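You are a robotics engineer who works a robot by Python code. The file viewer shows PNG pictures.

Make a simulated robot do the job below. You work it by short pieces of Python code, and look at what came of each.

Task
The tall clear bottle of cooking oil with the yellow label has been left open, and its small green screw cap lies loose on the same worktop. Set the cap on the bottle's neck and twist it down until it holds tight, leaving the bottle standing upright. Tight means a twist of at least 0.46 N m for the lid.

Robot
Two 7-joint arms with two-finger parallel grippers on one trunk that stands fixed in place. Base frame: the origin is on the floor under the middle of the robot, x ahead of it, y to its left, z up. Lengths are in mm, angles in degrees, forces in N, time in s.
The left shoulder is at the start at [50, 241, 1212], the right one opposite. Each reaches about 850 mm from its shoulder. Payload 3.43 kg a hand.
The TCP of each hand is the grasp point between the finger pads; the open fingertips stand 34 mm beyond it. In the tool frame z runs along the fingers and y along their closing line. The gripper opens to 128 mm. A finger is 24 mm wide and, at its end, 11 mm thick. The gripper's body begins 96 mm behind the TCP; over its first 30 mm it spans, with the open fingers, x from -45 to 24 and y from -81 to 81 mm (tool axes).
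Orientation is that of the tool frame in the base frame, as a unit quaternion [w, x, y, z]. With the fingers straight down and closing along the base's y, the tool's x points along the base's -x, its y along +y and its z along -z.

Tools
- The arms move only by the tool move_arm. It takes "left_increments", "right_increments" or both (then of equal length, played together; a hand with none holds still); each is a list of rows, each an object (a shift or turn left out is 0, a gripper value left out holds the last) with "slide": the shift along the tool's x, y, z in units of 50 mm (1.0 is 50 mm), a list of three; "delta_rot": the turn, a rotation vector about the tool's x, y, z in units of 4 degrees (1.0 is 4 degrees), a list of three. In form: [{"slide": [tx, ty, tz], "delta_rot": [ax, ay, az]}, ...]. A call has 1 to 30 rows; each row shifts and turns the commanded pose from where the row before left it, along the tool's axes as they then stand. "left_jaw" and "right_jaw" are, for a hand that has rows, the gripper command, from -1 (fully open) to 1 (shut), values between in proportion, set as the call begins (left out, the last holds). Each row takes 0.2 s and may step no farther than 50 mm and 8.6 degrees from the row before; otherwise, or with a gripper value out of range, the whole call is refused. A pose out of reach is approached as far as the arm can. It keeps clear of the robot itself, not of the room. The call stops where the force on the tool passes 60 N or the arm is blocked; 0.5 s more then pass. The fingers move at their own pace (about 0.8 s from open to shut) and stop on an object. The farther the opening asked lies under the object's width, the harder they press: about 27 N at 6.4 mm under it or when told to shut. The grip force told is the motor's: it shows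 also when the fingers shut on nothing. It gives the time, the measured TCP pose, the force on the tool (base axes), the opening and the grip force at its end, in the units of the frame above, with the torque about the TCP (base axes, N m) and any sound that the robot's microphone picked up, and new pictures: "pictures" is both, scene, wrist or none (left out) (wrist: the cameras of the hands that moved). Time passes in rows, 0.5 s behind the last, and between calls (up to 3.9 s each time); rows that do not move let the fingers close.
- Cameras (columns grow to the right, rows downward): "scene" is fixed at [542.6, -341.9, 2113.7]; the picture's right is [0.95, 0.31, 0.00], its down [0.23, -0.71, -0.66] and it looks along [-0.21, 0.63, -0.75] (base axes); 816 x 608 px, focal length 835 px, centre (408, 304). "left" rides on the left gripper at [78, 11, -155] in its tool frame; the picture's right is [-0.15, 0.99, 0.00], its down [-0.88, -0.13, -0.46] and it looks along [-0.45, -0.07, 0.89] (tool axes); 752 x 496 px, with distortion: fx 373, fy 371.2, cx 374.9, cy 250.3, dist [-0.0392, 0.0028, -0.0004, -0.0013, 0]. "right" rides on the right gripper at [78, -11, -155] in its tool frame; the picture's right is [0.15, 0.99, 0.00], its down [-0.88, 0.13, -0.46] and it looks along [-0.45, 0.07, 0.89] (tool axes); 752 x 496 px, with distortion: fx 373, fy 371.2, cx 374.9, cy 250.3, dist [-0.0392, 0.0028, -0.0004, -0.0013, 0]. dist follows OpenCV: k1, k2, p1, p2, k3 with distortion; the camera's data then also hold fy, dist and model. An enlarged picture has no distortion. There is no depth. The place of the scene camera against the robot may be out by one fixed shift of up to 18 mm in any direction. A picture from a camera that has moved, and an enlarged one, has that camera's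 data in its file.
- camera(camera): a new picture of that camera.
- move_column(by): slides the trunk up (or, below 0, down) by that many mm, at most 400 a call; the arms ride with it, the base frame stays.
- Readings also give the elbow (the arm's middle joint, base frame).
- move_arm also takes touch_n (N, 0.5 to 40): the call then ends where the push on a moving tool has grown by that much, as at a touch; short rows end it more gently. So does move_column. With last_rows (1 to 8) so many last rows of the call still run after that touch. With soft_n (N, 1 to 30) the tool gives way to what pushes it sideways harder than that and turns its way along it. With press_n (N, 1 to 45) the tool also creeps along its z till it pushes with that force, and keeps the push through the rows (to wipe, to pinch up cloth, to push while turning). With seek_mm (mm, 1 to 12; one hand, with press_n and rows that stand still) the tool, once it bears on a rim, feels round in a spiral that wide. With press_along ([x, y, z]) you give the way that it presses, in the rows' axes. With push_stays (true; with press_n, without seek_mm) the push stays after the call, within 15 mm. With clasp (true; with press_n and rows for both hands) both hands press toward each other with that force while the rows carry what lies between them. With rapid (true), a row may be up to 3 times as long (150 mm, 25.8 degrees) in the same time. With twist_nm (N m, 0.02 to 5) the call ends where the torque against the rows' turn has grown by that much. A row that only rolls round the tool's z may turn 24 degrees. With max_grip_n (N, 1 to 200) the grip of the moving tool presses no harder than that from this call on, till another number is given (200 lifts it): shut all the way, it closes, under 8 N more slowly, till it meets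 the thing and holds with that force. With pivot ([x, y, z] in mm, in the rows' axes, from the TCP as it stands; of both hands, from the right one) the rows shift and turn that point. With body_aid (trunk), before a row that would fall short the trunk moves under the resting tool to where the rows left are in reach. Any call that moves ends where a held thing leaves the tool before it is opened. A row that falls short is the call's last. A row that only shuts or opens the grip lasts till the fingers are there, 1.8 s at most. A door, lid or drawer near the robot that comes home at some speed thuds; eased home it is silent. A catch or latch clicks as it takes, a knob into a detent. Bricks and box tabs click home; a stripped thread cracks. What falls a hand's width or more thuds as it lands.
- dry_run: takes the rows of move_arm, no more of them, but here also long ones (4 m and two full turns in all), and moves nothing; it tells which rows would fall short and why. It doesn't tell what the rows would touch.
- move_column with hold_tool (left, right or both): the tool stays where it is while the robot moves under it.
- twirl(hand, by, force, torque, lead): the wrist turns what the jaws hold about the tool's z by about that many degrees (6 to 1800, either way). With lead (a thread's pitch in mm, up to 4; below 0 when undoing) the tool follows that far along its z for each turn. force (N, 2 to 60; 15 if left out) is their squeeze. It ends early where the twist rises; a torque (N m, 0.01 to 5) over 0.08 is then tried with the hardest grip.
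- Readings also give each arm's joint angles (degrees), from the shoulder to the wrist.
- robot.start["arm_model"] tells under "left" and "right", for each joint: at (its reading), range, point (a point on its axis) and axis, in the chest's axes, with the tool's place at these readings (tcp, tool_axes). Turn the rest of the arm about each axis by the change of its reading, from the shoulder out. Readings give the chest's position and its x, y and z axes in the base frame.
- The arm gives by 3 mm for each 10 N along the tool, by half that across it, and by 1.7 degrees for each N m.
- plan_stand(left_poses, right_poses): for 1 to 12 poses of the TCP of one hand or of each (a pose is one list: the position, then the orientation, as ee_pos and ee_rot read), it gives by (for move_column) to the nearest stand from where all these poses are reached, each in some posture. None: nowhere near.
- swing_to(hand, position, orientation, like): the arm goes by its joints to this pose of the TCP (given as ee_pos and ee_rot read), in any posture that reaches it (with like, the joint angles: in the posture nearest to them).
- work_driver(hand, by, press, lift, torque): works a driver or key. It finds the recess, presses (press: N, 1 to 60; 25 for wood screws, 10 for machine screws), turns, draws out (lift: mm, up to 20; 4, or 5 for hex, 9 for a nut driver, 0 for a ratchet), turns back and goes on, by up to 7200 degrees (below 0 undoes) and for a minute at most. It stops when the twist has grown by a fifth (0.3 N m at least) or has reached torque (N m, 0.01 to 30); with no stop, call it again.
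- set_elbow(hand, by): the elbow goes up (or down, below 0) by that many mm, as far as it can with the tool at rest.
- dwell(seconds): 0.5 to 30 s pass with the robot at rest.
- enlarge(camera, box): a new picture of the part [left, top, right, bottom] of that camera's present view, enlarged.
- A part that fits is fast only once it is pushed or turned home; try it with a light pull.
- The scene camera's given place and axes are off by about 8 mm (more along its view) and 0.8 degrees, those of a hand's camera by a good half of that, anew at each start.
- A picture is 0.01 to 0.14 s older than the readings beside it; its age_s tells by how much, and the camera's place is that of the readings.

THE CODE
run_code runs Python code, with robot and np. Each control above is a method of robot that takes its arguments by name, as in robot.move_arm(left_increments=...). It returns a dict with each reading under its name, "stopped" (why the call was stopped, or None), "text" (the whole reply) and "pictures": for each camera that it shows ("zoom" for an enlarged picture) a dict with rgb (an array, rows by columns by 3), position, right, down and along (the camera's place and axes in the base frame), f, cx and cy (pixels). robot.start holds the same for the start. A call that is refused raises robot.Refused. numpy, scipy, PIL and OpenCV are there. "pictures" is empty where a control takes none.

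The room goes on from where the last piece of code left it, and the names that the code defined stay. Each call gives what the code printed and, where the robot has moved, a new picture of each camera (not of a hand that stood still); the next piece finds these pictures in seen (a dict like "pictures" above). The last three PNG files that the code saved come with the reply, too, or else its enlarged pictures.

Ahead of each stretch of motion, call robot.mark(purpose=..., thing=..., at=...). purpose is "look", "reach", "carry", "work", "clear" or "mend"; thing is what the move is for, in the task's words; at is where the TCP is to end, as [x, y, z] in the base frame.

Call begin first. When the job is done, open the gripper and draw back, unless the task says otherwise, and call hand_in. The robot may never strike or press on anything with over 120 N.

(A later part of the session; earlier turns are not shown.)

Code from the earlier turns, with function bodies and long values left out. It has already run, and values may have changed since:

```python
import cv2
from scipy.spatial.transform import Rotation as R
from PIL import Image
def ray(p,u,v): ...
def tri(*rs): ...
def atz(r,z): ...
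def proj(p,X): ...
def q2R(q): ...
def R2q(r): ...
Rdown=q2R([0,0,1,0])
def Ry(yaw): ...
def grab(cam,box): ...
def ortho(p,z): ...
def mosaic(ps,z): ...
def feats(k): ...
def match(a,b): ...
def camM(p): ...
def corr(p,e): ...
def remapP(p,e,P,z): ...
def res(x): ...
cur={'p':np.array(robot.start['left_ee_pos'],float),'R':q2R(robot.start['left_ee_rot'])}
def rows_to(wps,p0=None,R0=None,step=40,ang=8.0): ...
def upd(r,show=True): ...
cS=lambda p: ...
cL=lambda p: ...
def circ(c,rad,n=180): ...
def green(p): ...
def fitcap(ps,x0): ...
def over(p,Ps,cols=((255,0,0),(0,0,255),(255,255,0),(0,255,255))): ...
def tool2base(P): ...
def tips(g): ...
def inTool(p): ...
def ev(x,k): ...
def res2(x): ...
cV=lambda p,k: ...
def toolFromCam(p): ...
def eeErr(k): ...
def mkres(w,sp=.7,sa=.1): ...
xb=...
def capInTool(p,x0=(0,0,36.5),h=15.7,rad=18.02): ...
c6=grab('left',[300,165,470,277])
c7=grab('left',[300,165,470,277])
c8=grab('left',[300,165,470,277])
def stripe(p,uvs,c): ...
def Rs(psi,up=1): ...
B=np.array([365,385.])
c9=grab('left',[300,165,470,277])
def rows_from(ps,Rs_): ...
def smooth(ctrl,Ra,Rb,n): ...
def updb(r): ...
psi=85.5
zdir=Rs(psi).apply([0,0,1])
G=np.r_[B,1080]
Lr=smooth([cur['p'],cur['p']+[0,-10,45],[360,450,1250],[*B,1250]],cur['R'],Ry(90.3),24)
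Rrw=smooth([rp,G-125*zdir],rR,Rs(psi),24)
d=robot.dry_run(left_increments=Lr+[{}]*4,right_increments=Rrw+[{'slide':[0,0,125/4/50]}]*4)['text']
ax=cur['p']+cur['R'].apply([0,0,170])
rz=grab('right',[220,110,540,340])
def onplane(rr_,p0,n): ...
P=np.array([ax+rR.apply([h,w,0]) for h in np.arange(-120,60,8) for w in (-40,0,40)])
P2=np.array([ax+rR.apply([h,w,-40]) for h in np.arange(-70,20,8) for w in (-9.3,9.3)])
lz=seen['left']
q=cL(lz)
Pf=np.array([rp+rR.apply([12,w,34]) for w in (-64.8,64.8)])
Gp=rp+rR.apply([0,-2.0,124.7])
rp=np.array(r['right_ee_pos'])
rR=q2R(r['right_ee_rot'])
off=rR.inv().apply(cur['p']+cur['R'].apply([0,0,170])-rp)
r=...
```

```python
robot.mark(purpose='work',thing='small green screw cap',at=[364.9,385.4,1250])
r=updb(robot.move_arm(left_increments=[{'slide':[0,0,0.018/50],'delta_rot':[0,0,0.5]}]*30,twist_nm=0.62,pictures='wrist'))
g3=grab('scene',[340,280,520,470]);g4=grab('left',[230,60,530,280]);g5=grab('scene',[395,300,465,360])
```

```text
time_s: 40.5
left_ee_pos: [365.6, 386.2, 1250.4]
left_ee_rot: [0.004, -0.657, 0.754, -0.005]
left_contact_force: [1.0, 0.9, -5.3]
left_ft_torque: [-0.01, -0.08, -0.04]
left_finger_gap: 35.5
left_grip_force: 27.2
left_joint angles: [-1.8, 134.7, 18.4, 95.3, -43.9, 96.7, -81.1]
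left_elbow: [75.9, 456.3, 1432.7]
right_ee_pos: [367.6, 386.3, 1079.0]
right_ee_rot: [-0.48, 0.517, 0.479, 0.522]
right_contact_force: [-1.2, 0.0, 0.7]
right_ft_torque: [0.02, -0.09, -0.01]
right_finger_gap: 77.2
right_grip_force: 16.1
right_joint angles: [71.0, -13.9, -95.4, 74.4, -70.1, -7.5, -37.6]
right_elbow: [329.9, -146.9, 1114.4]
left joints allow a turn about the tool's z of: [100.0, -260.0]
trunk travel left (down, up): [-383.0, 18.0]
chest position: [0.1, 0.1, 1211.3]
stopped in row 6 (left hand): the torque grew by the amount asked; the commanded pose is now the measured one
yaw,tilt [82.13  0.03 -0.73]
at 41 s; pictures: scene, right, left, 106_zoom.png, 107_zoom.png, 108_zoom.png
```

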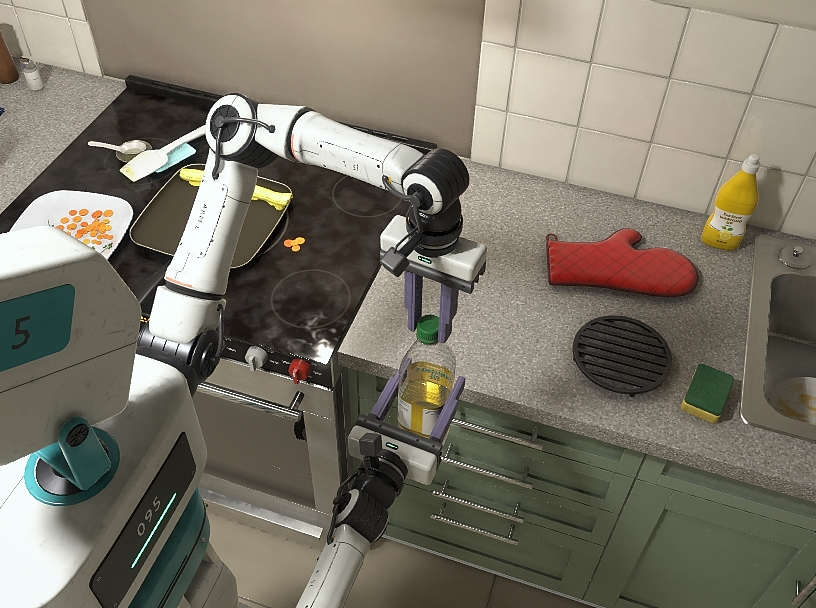

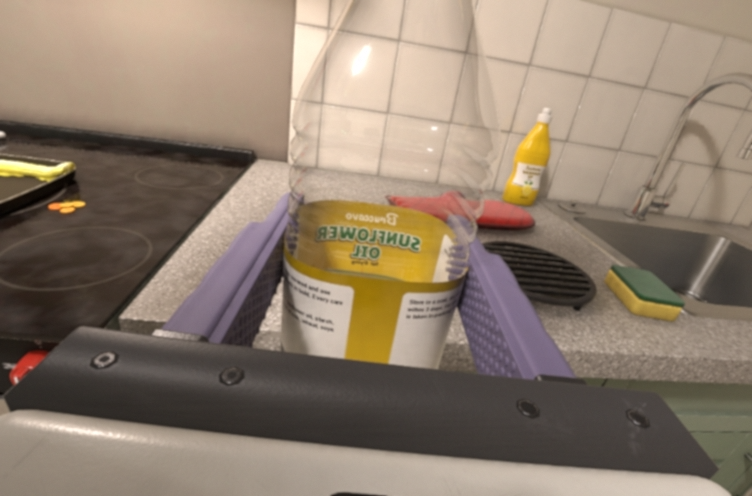

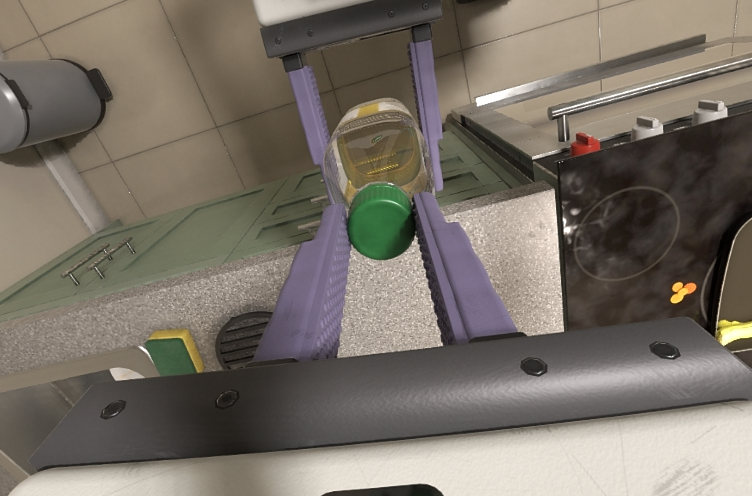

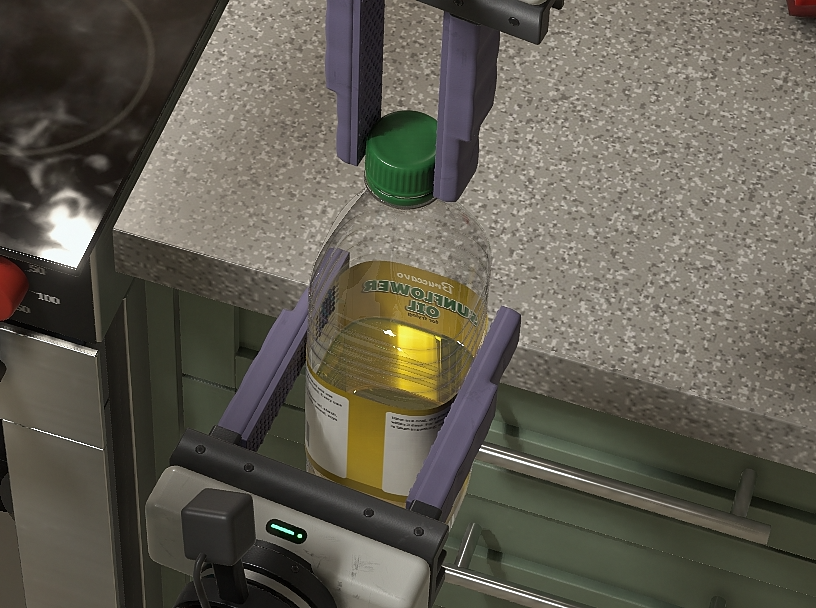

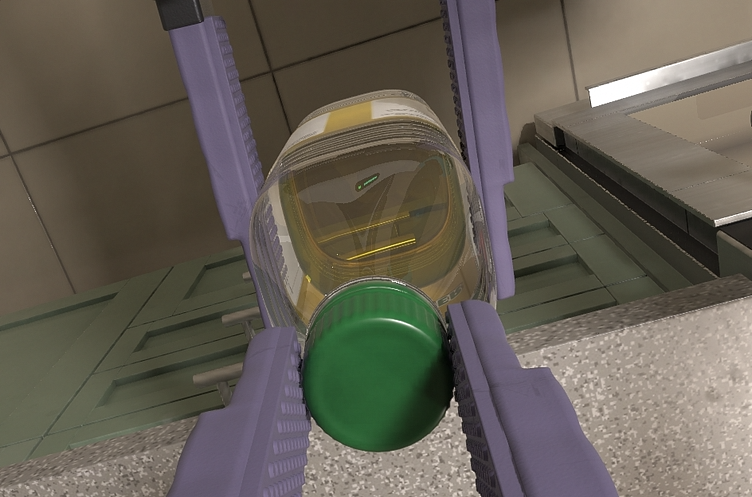

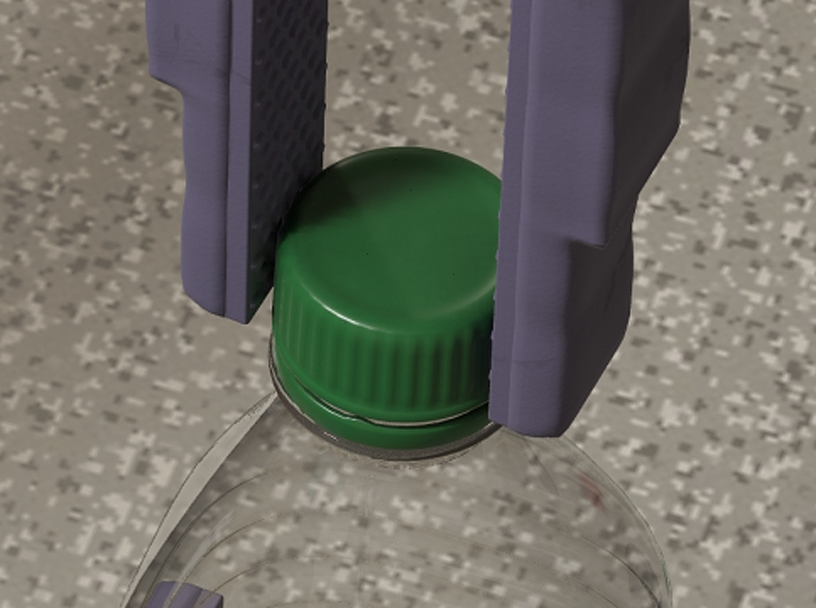

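```python
c10=grab('left',[300,165,470,277])
def unroll(p):
    q=cL(inTool(p));t=np.radians(np.arange(-60,75,0.1));zs=np.arange(20,48,0.1)
    T,Zz=np.meshgrid(t,zs);P=np.c_[18*np.cos(T.ravel()),0.1+18*np.sin(T.ravel()),Zz.ravel()]
    uv=proj(q,P).reshape(T.shape+(2,)).astype(np.float32)
    im=cv2.remap(np.ascontiguousarray(p['rgb']),uv[...,0],uv[...,1],cv2.INTER_CUBIC).astype(float)
    return np.clip(im*110/im[30:150,:,1].mean(),0,255).astype(np.uint8)
U=[unroll(p) for p in (c6,c7,c8,c9,c10)]
Image.fromarray(np.vstack(U)).save('ribs.png')
from scipy.ndimage import gaussian_filter1d as gf
for u_ in U:
    g=u_[70:130,:,1].astype(float).mean(0);g=(g-gf(g,60))*np.hanning(len(g));t=np.arange(-60,75,0.1)
    F=[(abs(np.sum(g*np.exp(-1j*n*np.radians(t)))),n,np.degrees(np.angle(np.sum(g*np.exp(-1j*n*np.radians(t)))))/n) for n in range(24,70)]
    print(max(F))
```

```text
(np.float64(1259.5587843055544), 39, np.float64(1.3968944295318286))
(np.float64(2173.4493711821056), 38, np.float64(0.40941524934911505))
(np.float64(662.6579972153065), 39, np.float64(-0.8845910542503841))
(np.float64(680.4465864653124), 39, np.float64(-1.0212158309434212))
(np.float64(1580.874891205149), 40, np.float64(-1.801778501440248))
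at 41 s; pictures: ribs.png
```

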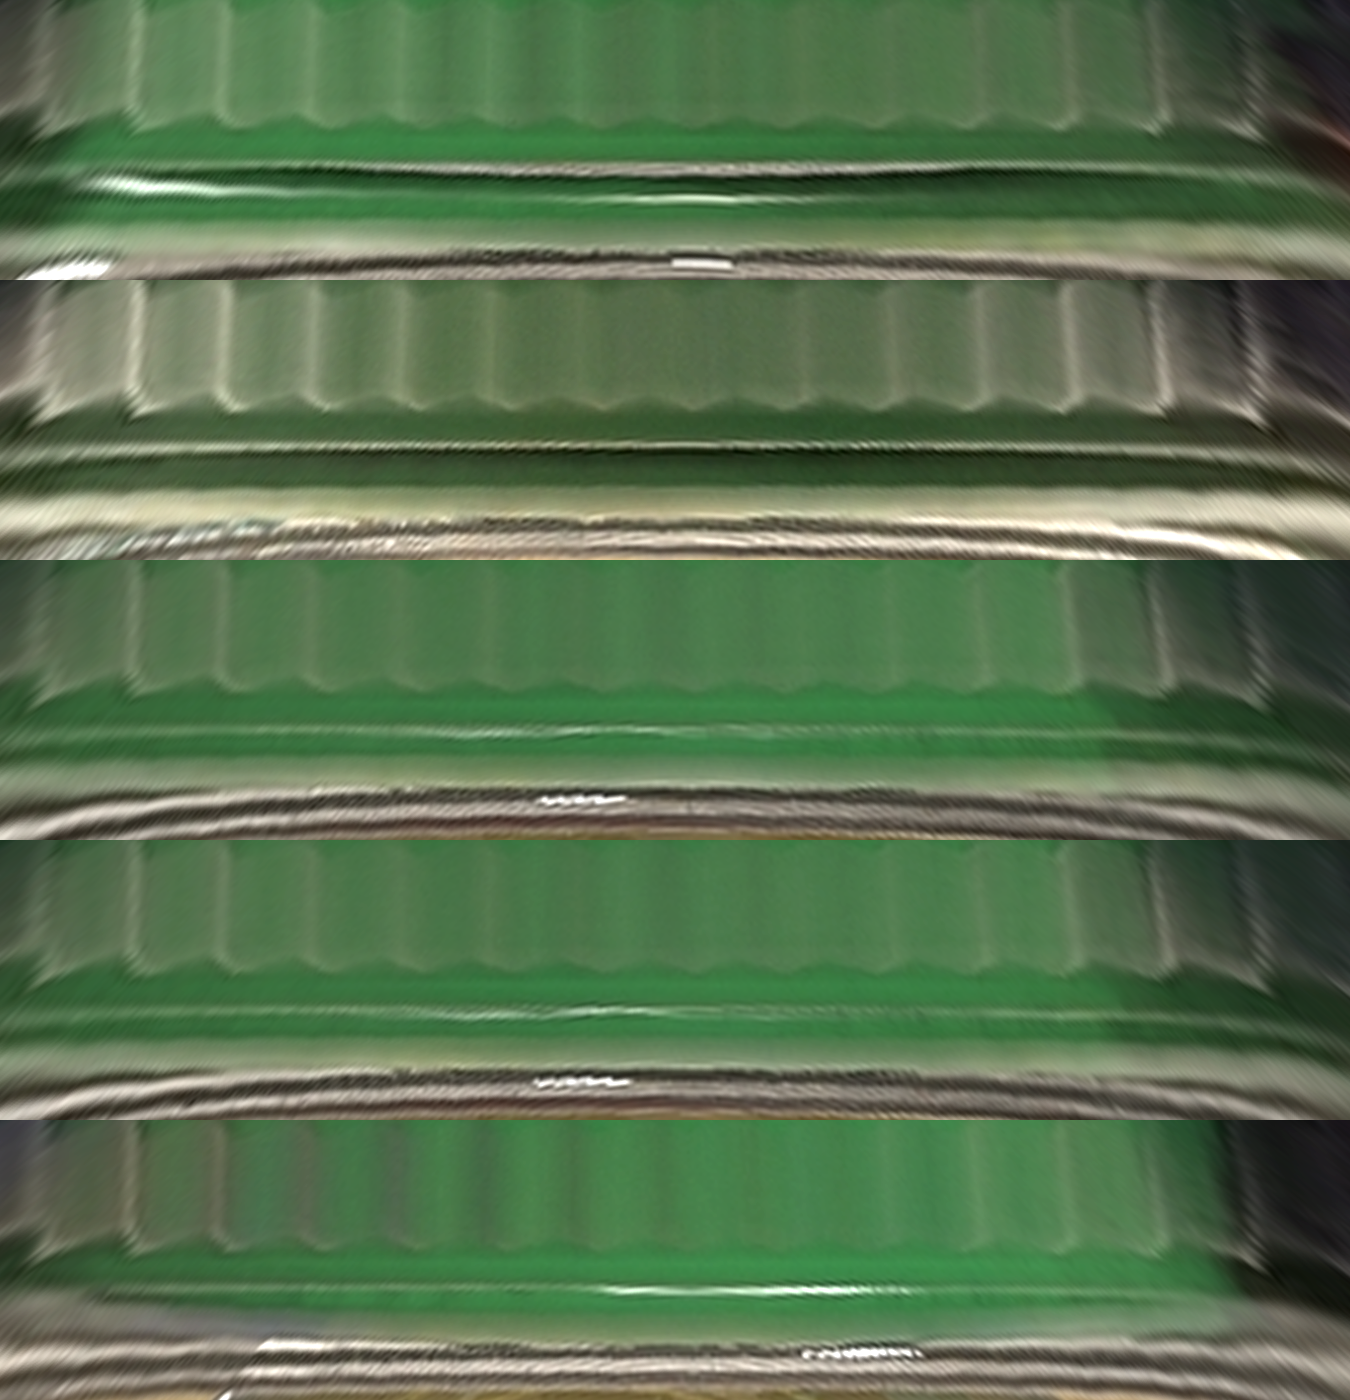

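```python
r=updb(robot.move_arm(left_increments=[{'delta_rot':[0,0,0.2]}]*4+[{'slide':[0,0,0]}]*2,twist_nm=0.8,pictures='none'))
print((q2R(r['right_ee_rot'])*Rs(0).inv()).as_euler('ZYX',degrees=True))
```

```text
time_s: 42.7
left_ee_pos: [367.1, 385.0, 1247.6]
left_ee_rot: [0.005, -0.644, 0.765, -0.006]
left_contact_force: [3.6, 1.0, -6.1]
left_mean force: [3.15, 0.67, -6.72]
left_ft_torque: [0.06, -0.31, 0.62]
left_finger_gap: 35.5
left_grip_force: 27.1
left_joint angles: [-2.1, 134.1, 18.8, 95.3, -44.3, 96.7, -82.8]
left_elbow: [75.2, 460.3, 1431.2]
right_ee_pos: [369.5, 386.8, 1080.6]
right_ee_rot: [-0.474, 0.518, 0.475, 0.53]
right_contact_force: [-4.6, -0.4, 2.0]
right_mean force: [-3.34, -0.45, 2.33]
right_ft_torque: [0.1, -0.26, -0.63]
right_finger_gap: 77.3
right_grip_force: 16.2
right_joint angles: [72.8, -14.4, -97.8, 74.3, -66.7, -10.6, -38.8]
right_elbow: [329.6, -145.3, 1121.9]
left joints allow a turn about the tool's z of: [100.0, -260.0]
trunk travel left (down, up): [-383.0, 18.0]
chest position: [0.1, 0.2, 1211.3]
yaw,tilt [80.18  0.   -0.89]
[84.33 -0.67 -0.71]
at 43 s; pictures: scene, right
```

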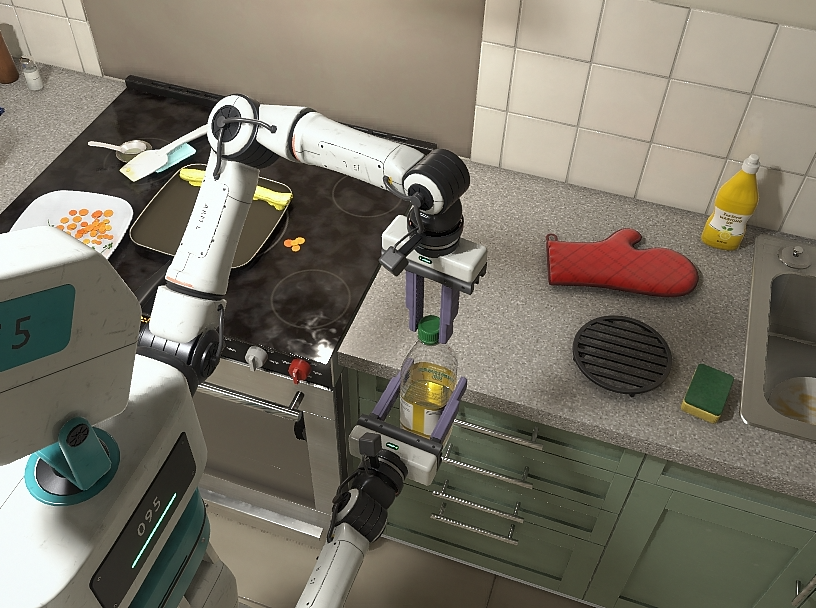

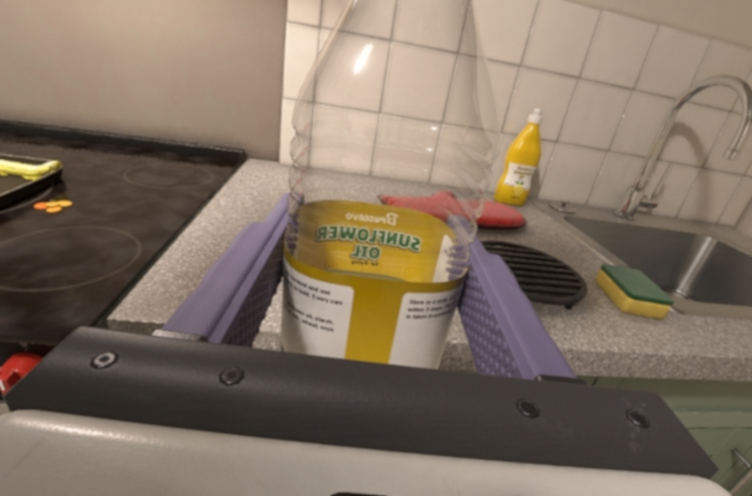

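```python
rp=np.array(r['right_ee_pos']);rR=q2R(r['right_ee_rot'])
back=rp+rR.apply([0,0,-140])
robot.mark(purpose='clear',thing='bottle of cooking oil',at=[float(a) for a in back])
r=updb(robot.move_arm(right_increments=[{'slide':[0,0,0]}]*3+smooth([rp,back],rR,rR,6),right_jaw=-1.0,pictures='wrist'))
c11=grab('left',[230,60,530,280])
```

```text
time_s: 46.0
left_ee_pos: [366.8, 385.6, 1249.2]
left_ee_rot: [0.006, -0.636, 0.772, -0.002]
left_contact_force: [0.7, 0.4, -4.6]
left_ft_torque: [-0.03, -0.02, -0.02]
left_finger_gap: 35.5
left_grip_force: 26.7
left_joint angles: [-2.2, 134.2, 19.1, 95.6, -44.5, 96.9, -83.7]
left_elbow: [76.5, 457.7, 1431.6]
right_ee_pos: [354.8, 247.5, 1079.9]
right_ee_rot: [-0.481, 0.516, 0.48, 0.522]
right_contact_force: [1.1, 0.7, 0.5]
right_ft_torque: [-0.01, 0.04, 0.03]
right_finger_gap: 128.0
right_grip_force: 0.0
right_joint angles: [78.3, 11.0, -103.4, 104.6, -62.7, -16.5, -41.8]
right_elbow: [350.9, -280.4, 1143.3]
right joints allow a turn about the tool's z of: [360.0, -170.0]
trunk travel left (down, up): [-383.0, 19.0]
chest position: [0.5, -0.0, 1211.7]
yaw,tilt [78.97 -0.38 -0.61]
at 46 s; pictures: scene, right, 114_zoom.png
```

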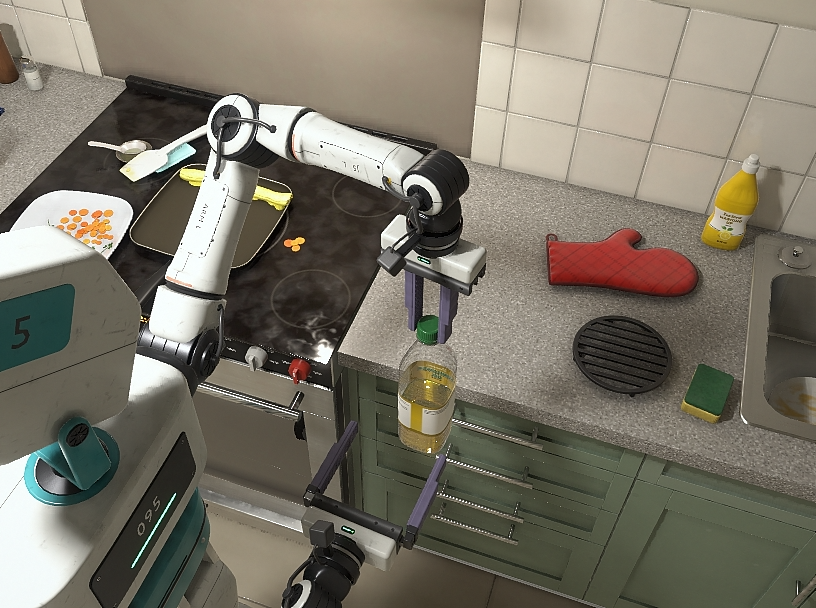

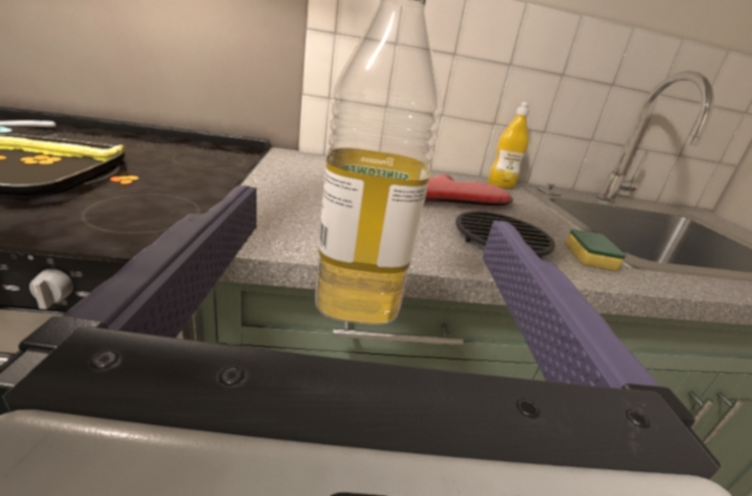

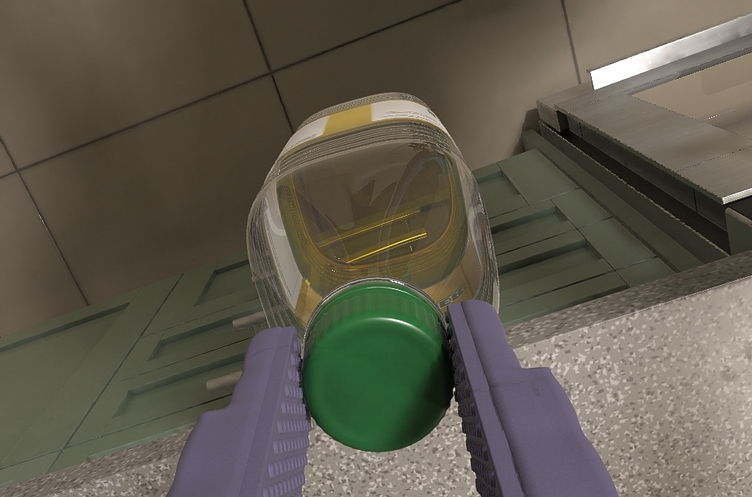

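```python
robot.mark(purpose='carry',thing='bottle of cooking oil',at=[341.8,653.2,1205])
Lr=smooth([cur['p'],[358,500,1252],[341.8,650,1256],[341.8,653.2,1215]],cur['R'],Ry(81),18)
d=robot.dry_run(left_increments=Lr)['text'];print(d)
if 'every row' in d:
    r=upd(robot.move_arm(left_increments=Lr))
    if not r['stopped']:
        r=upd(robot.move_arm(left_increments=rows_to([([341.8,653.2,1200],Ry(81),1.5)]),touch_n=5,pictures='wrist'))
b10=grab('scene',[380,185,550,365])
```

```text
every row is in reach
time_s: 50.0
left_ee_pos: [340.5, 654.5, 1213.5]
left_ee_rot: [-0.001, -0.648, 0.761, 0.0]
left_contact_force: [0.7, -0.9, -5.0]
left_ft_torque: [-0.03, -0.03, 0.0]
left_finger_gap: 35.5
left_grip_force: 27.3
left_joint angles: [-7.5, 121.5, 4.1, 56.0, -61.2, 103.4, -126.5]
left_elbow: [92.2, 505.9, 1371.9]
left joints allow a turn about the tool's z of: [40.0, -320.0]
trunk travel left (down, up): [-383.0, 19.0]
chest position: [0.4, 0.1, 1211.7]
yaw,tilt [80.83  0.09  0.07]
time_s: 52.8
left_ee_pos: [340.3, 651.4, 1204.8]
left_ee_rot: [0.0, -0.651, 0.759, 0.001]
left_contact_force: [0.5, -0.6, -1.6]
left_ft_torque: [0.01, -0.03, -0.02]
left_finger_gap: 35.5
left_grip_force: 26.8
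left_joint angles: [-6.8, 120.6, 3.4, 57.8, -61.6, 102.3, -125.0]
left_elbow: [90.6, 507.8, 1367.4]
left joints allow a turn about the tool's z of: [50.0, -320.0]
trunk travel left (down, up): [-383.0, 18.0]
chest position: [0.4, -0.1, 1211.7]
stopped in row 10 (left hand): the force on the tool changed by as much as was asked; the commanded pose now lies on the row's line, as far along as the tool got
yaw,tilt [81.24 -0.07  0.09]
at 53 s; pictures: scene, right, left, 119_zoom.png
```

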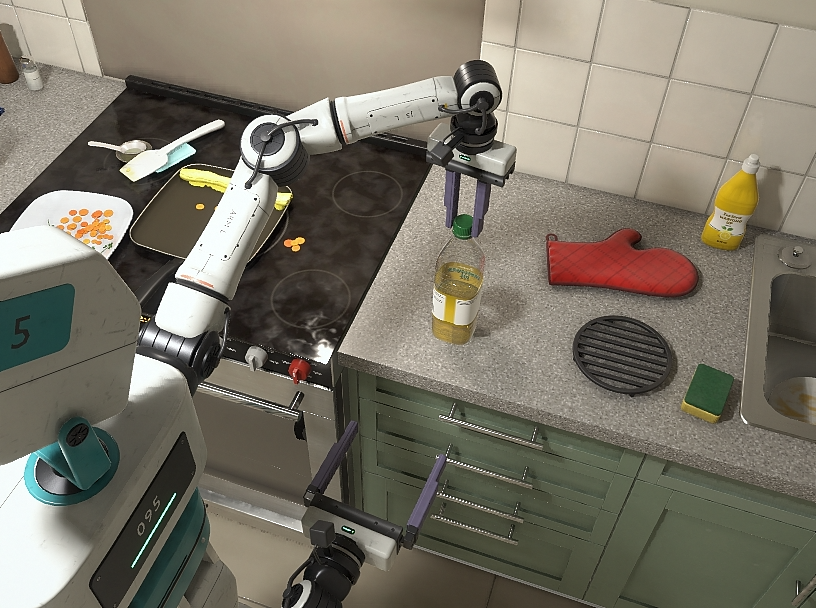

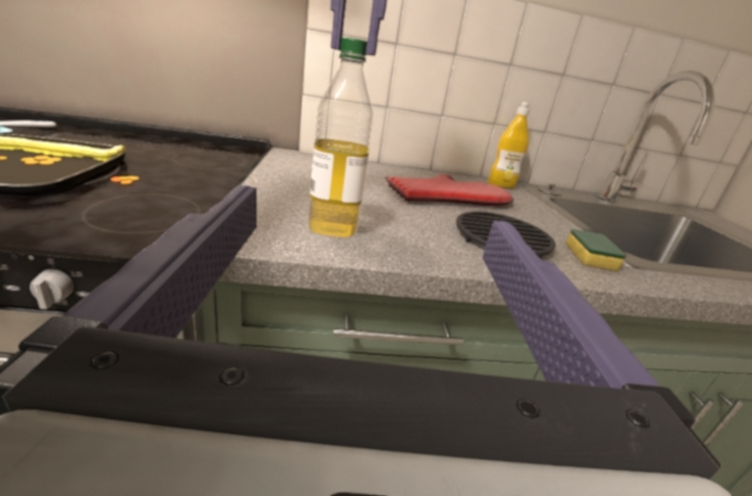

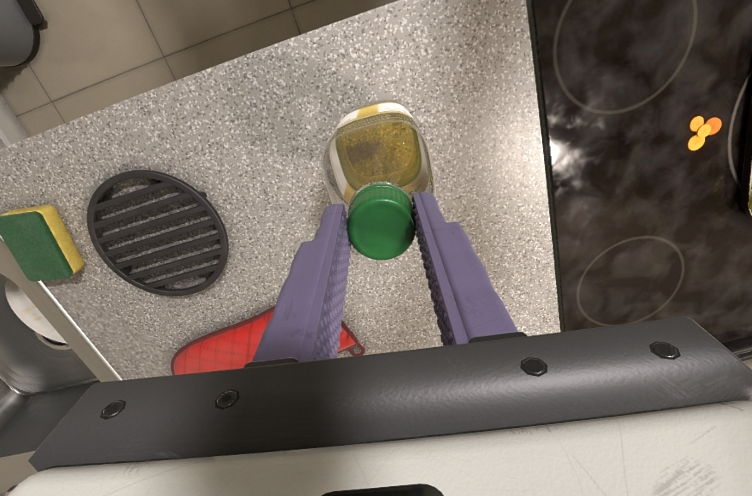

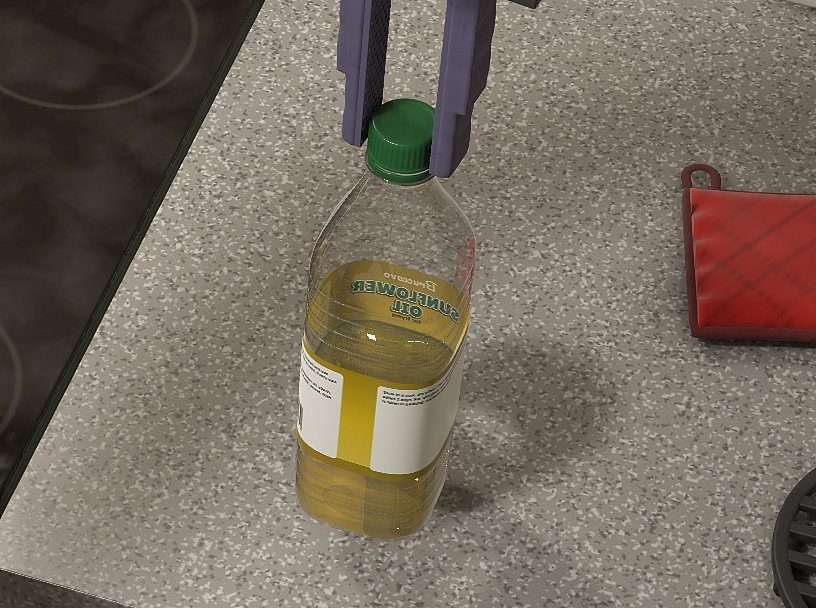

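```python
end=[320,530,1300]
robot.mark(purpose='clear',thing='small green screw cap',at=end)
Lr=[{'slide':[0,0,0]}]*3+smooth([cur['p'],cur['p']+[0,0,85],end],cur['R'],cur['R'],8)
d=robot.dry_run(left_increments=Lr)['text'];print(d)
if 'every row' in d:
    r=upd(robot.move_arm(left_increments=Lr,left_jaw=-1.0,pictures='wrist'))
e1=grab('scene',[400,200,560,370]);e2=grab('right',[305,22,400,85]);e3=grab('scene',[434,205,494,255])
```

```text
every row is in reach
time_s: 56.2
left_ee_pos: [321.1, 531.4, 1300.3]
left_ee_rot: [0.003, -0.651, 0.759, 0.002]
left_contact_force: [0.6, -0.2, -0.2]
left_ft_torque: [-0.02, 0.01, -0.03]
left_finger_gap: 127.7
left_grip_force: 0.1
left_joint angles: [5.8, 133.2, 3.1, 74.2, -49.7, 108.7, -108.7]
left_elbow: [47.4, 466.8, 1425.5]
left joints allow a turn about the tool's z of: [60.0, -290.0]
trunk travel left (down, up): [-383.0, 18.0]
chest position: [-0.5, 0.6, 1213.1]
yaw,tilt [81.24 -0.41 -0.05]
at 56 s; pictures: scene, left, 123_zoom.png, 124_zoom.png, 125_zoom.png
```

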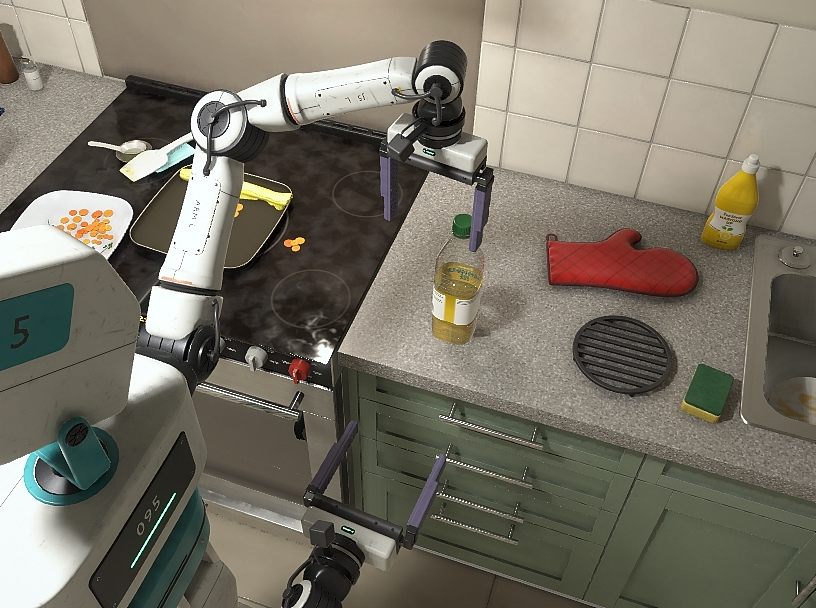

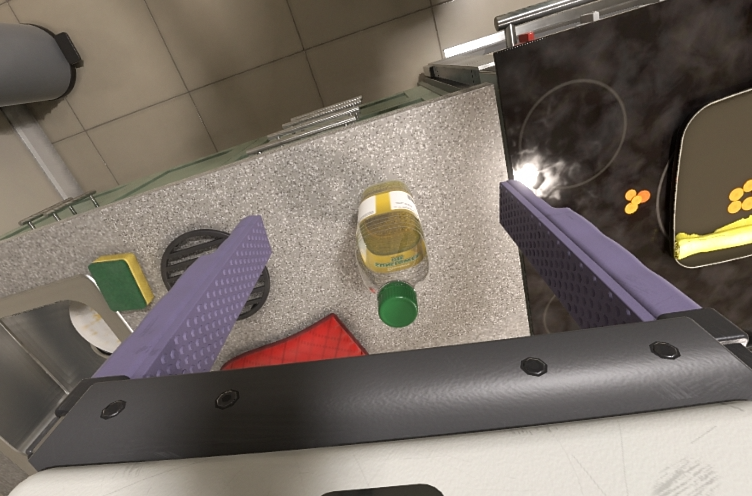

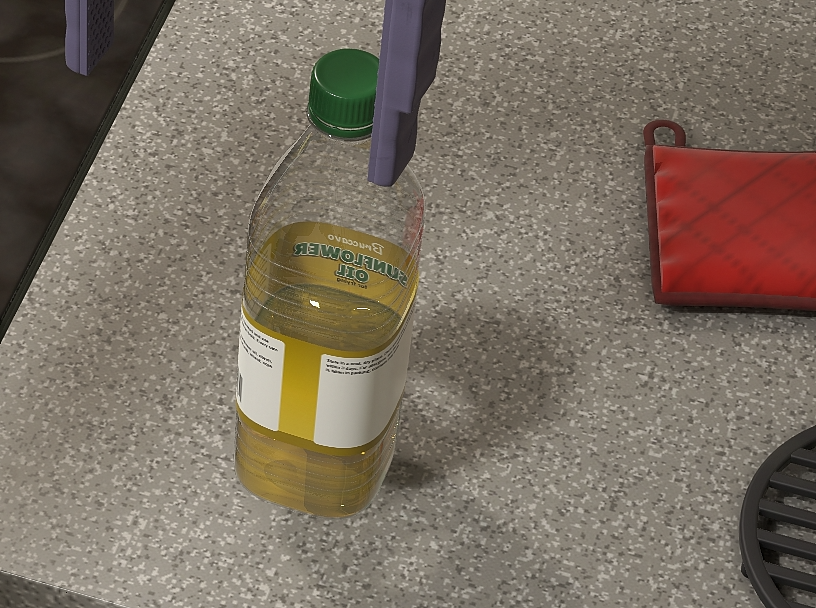

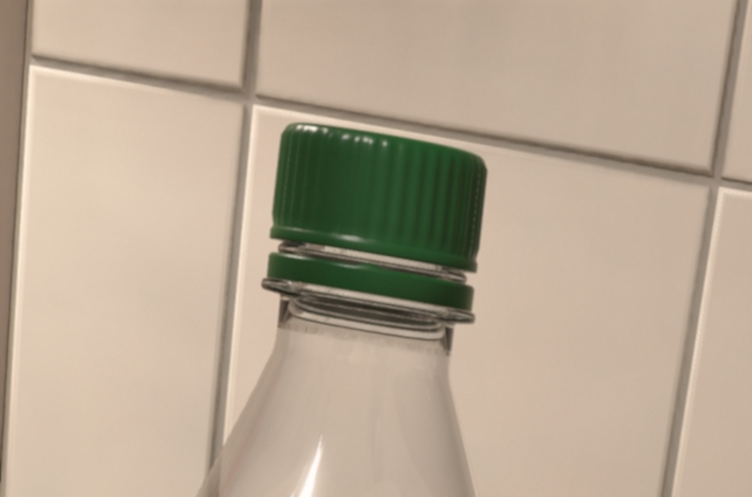

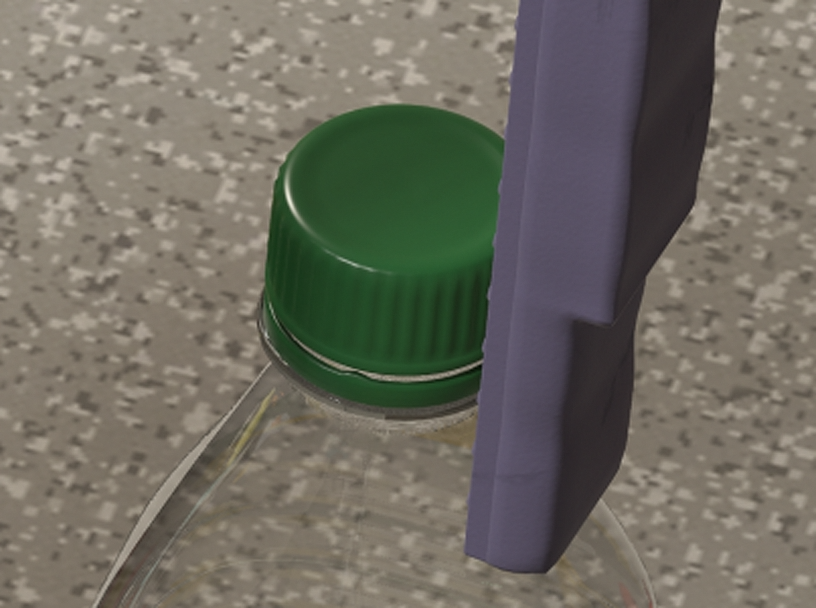

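Request:
hand_in()

```text
Handed in.
```

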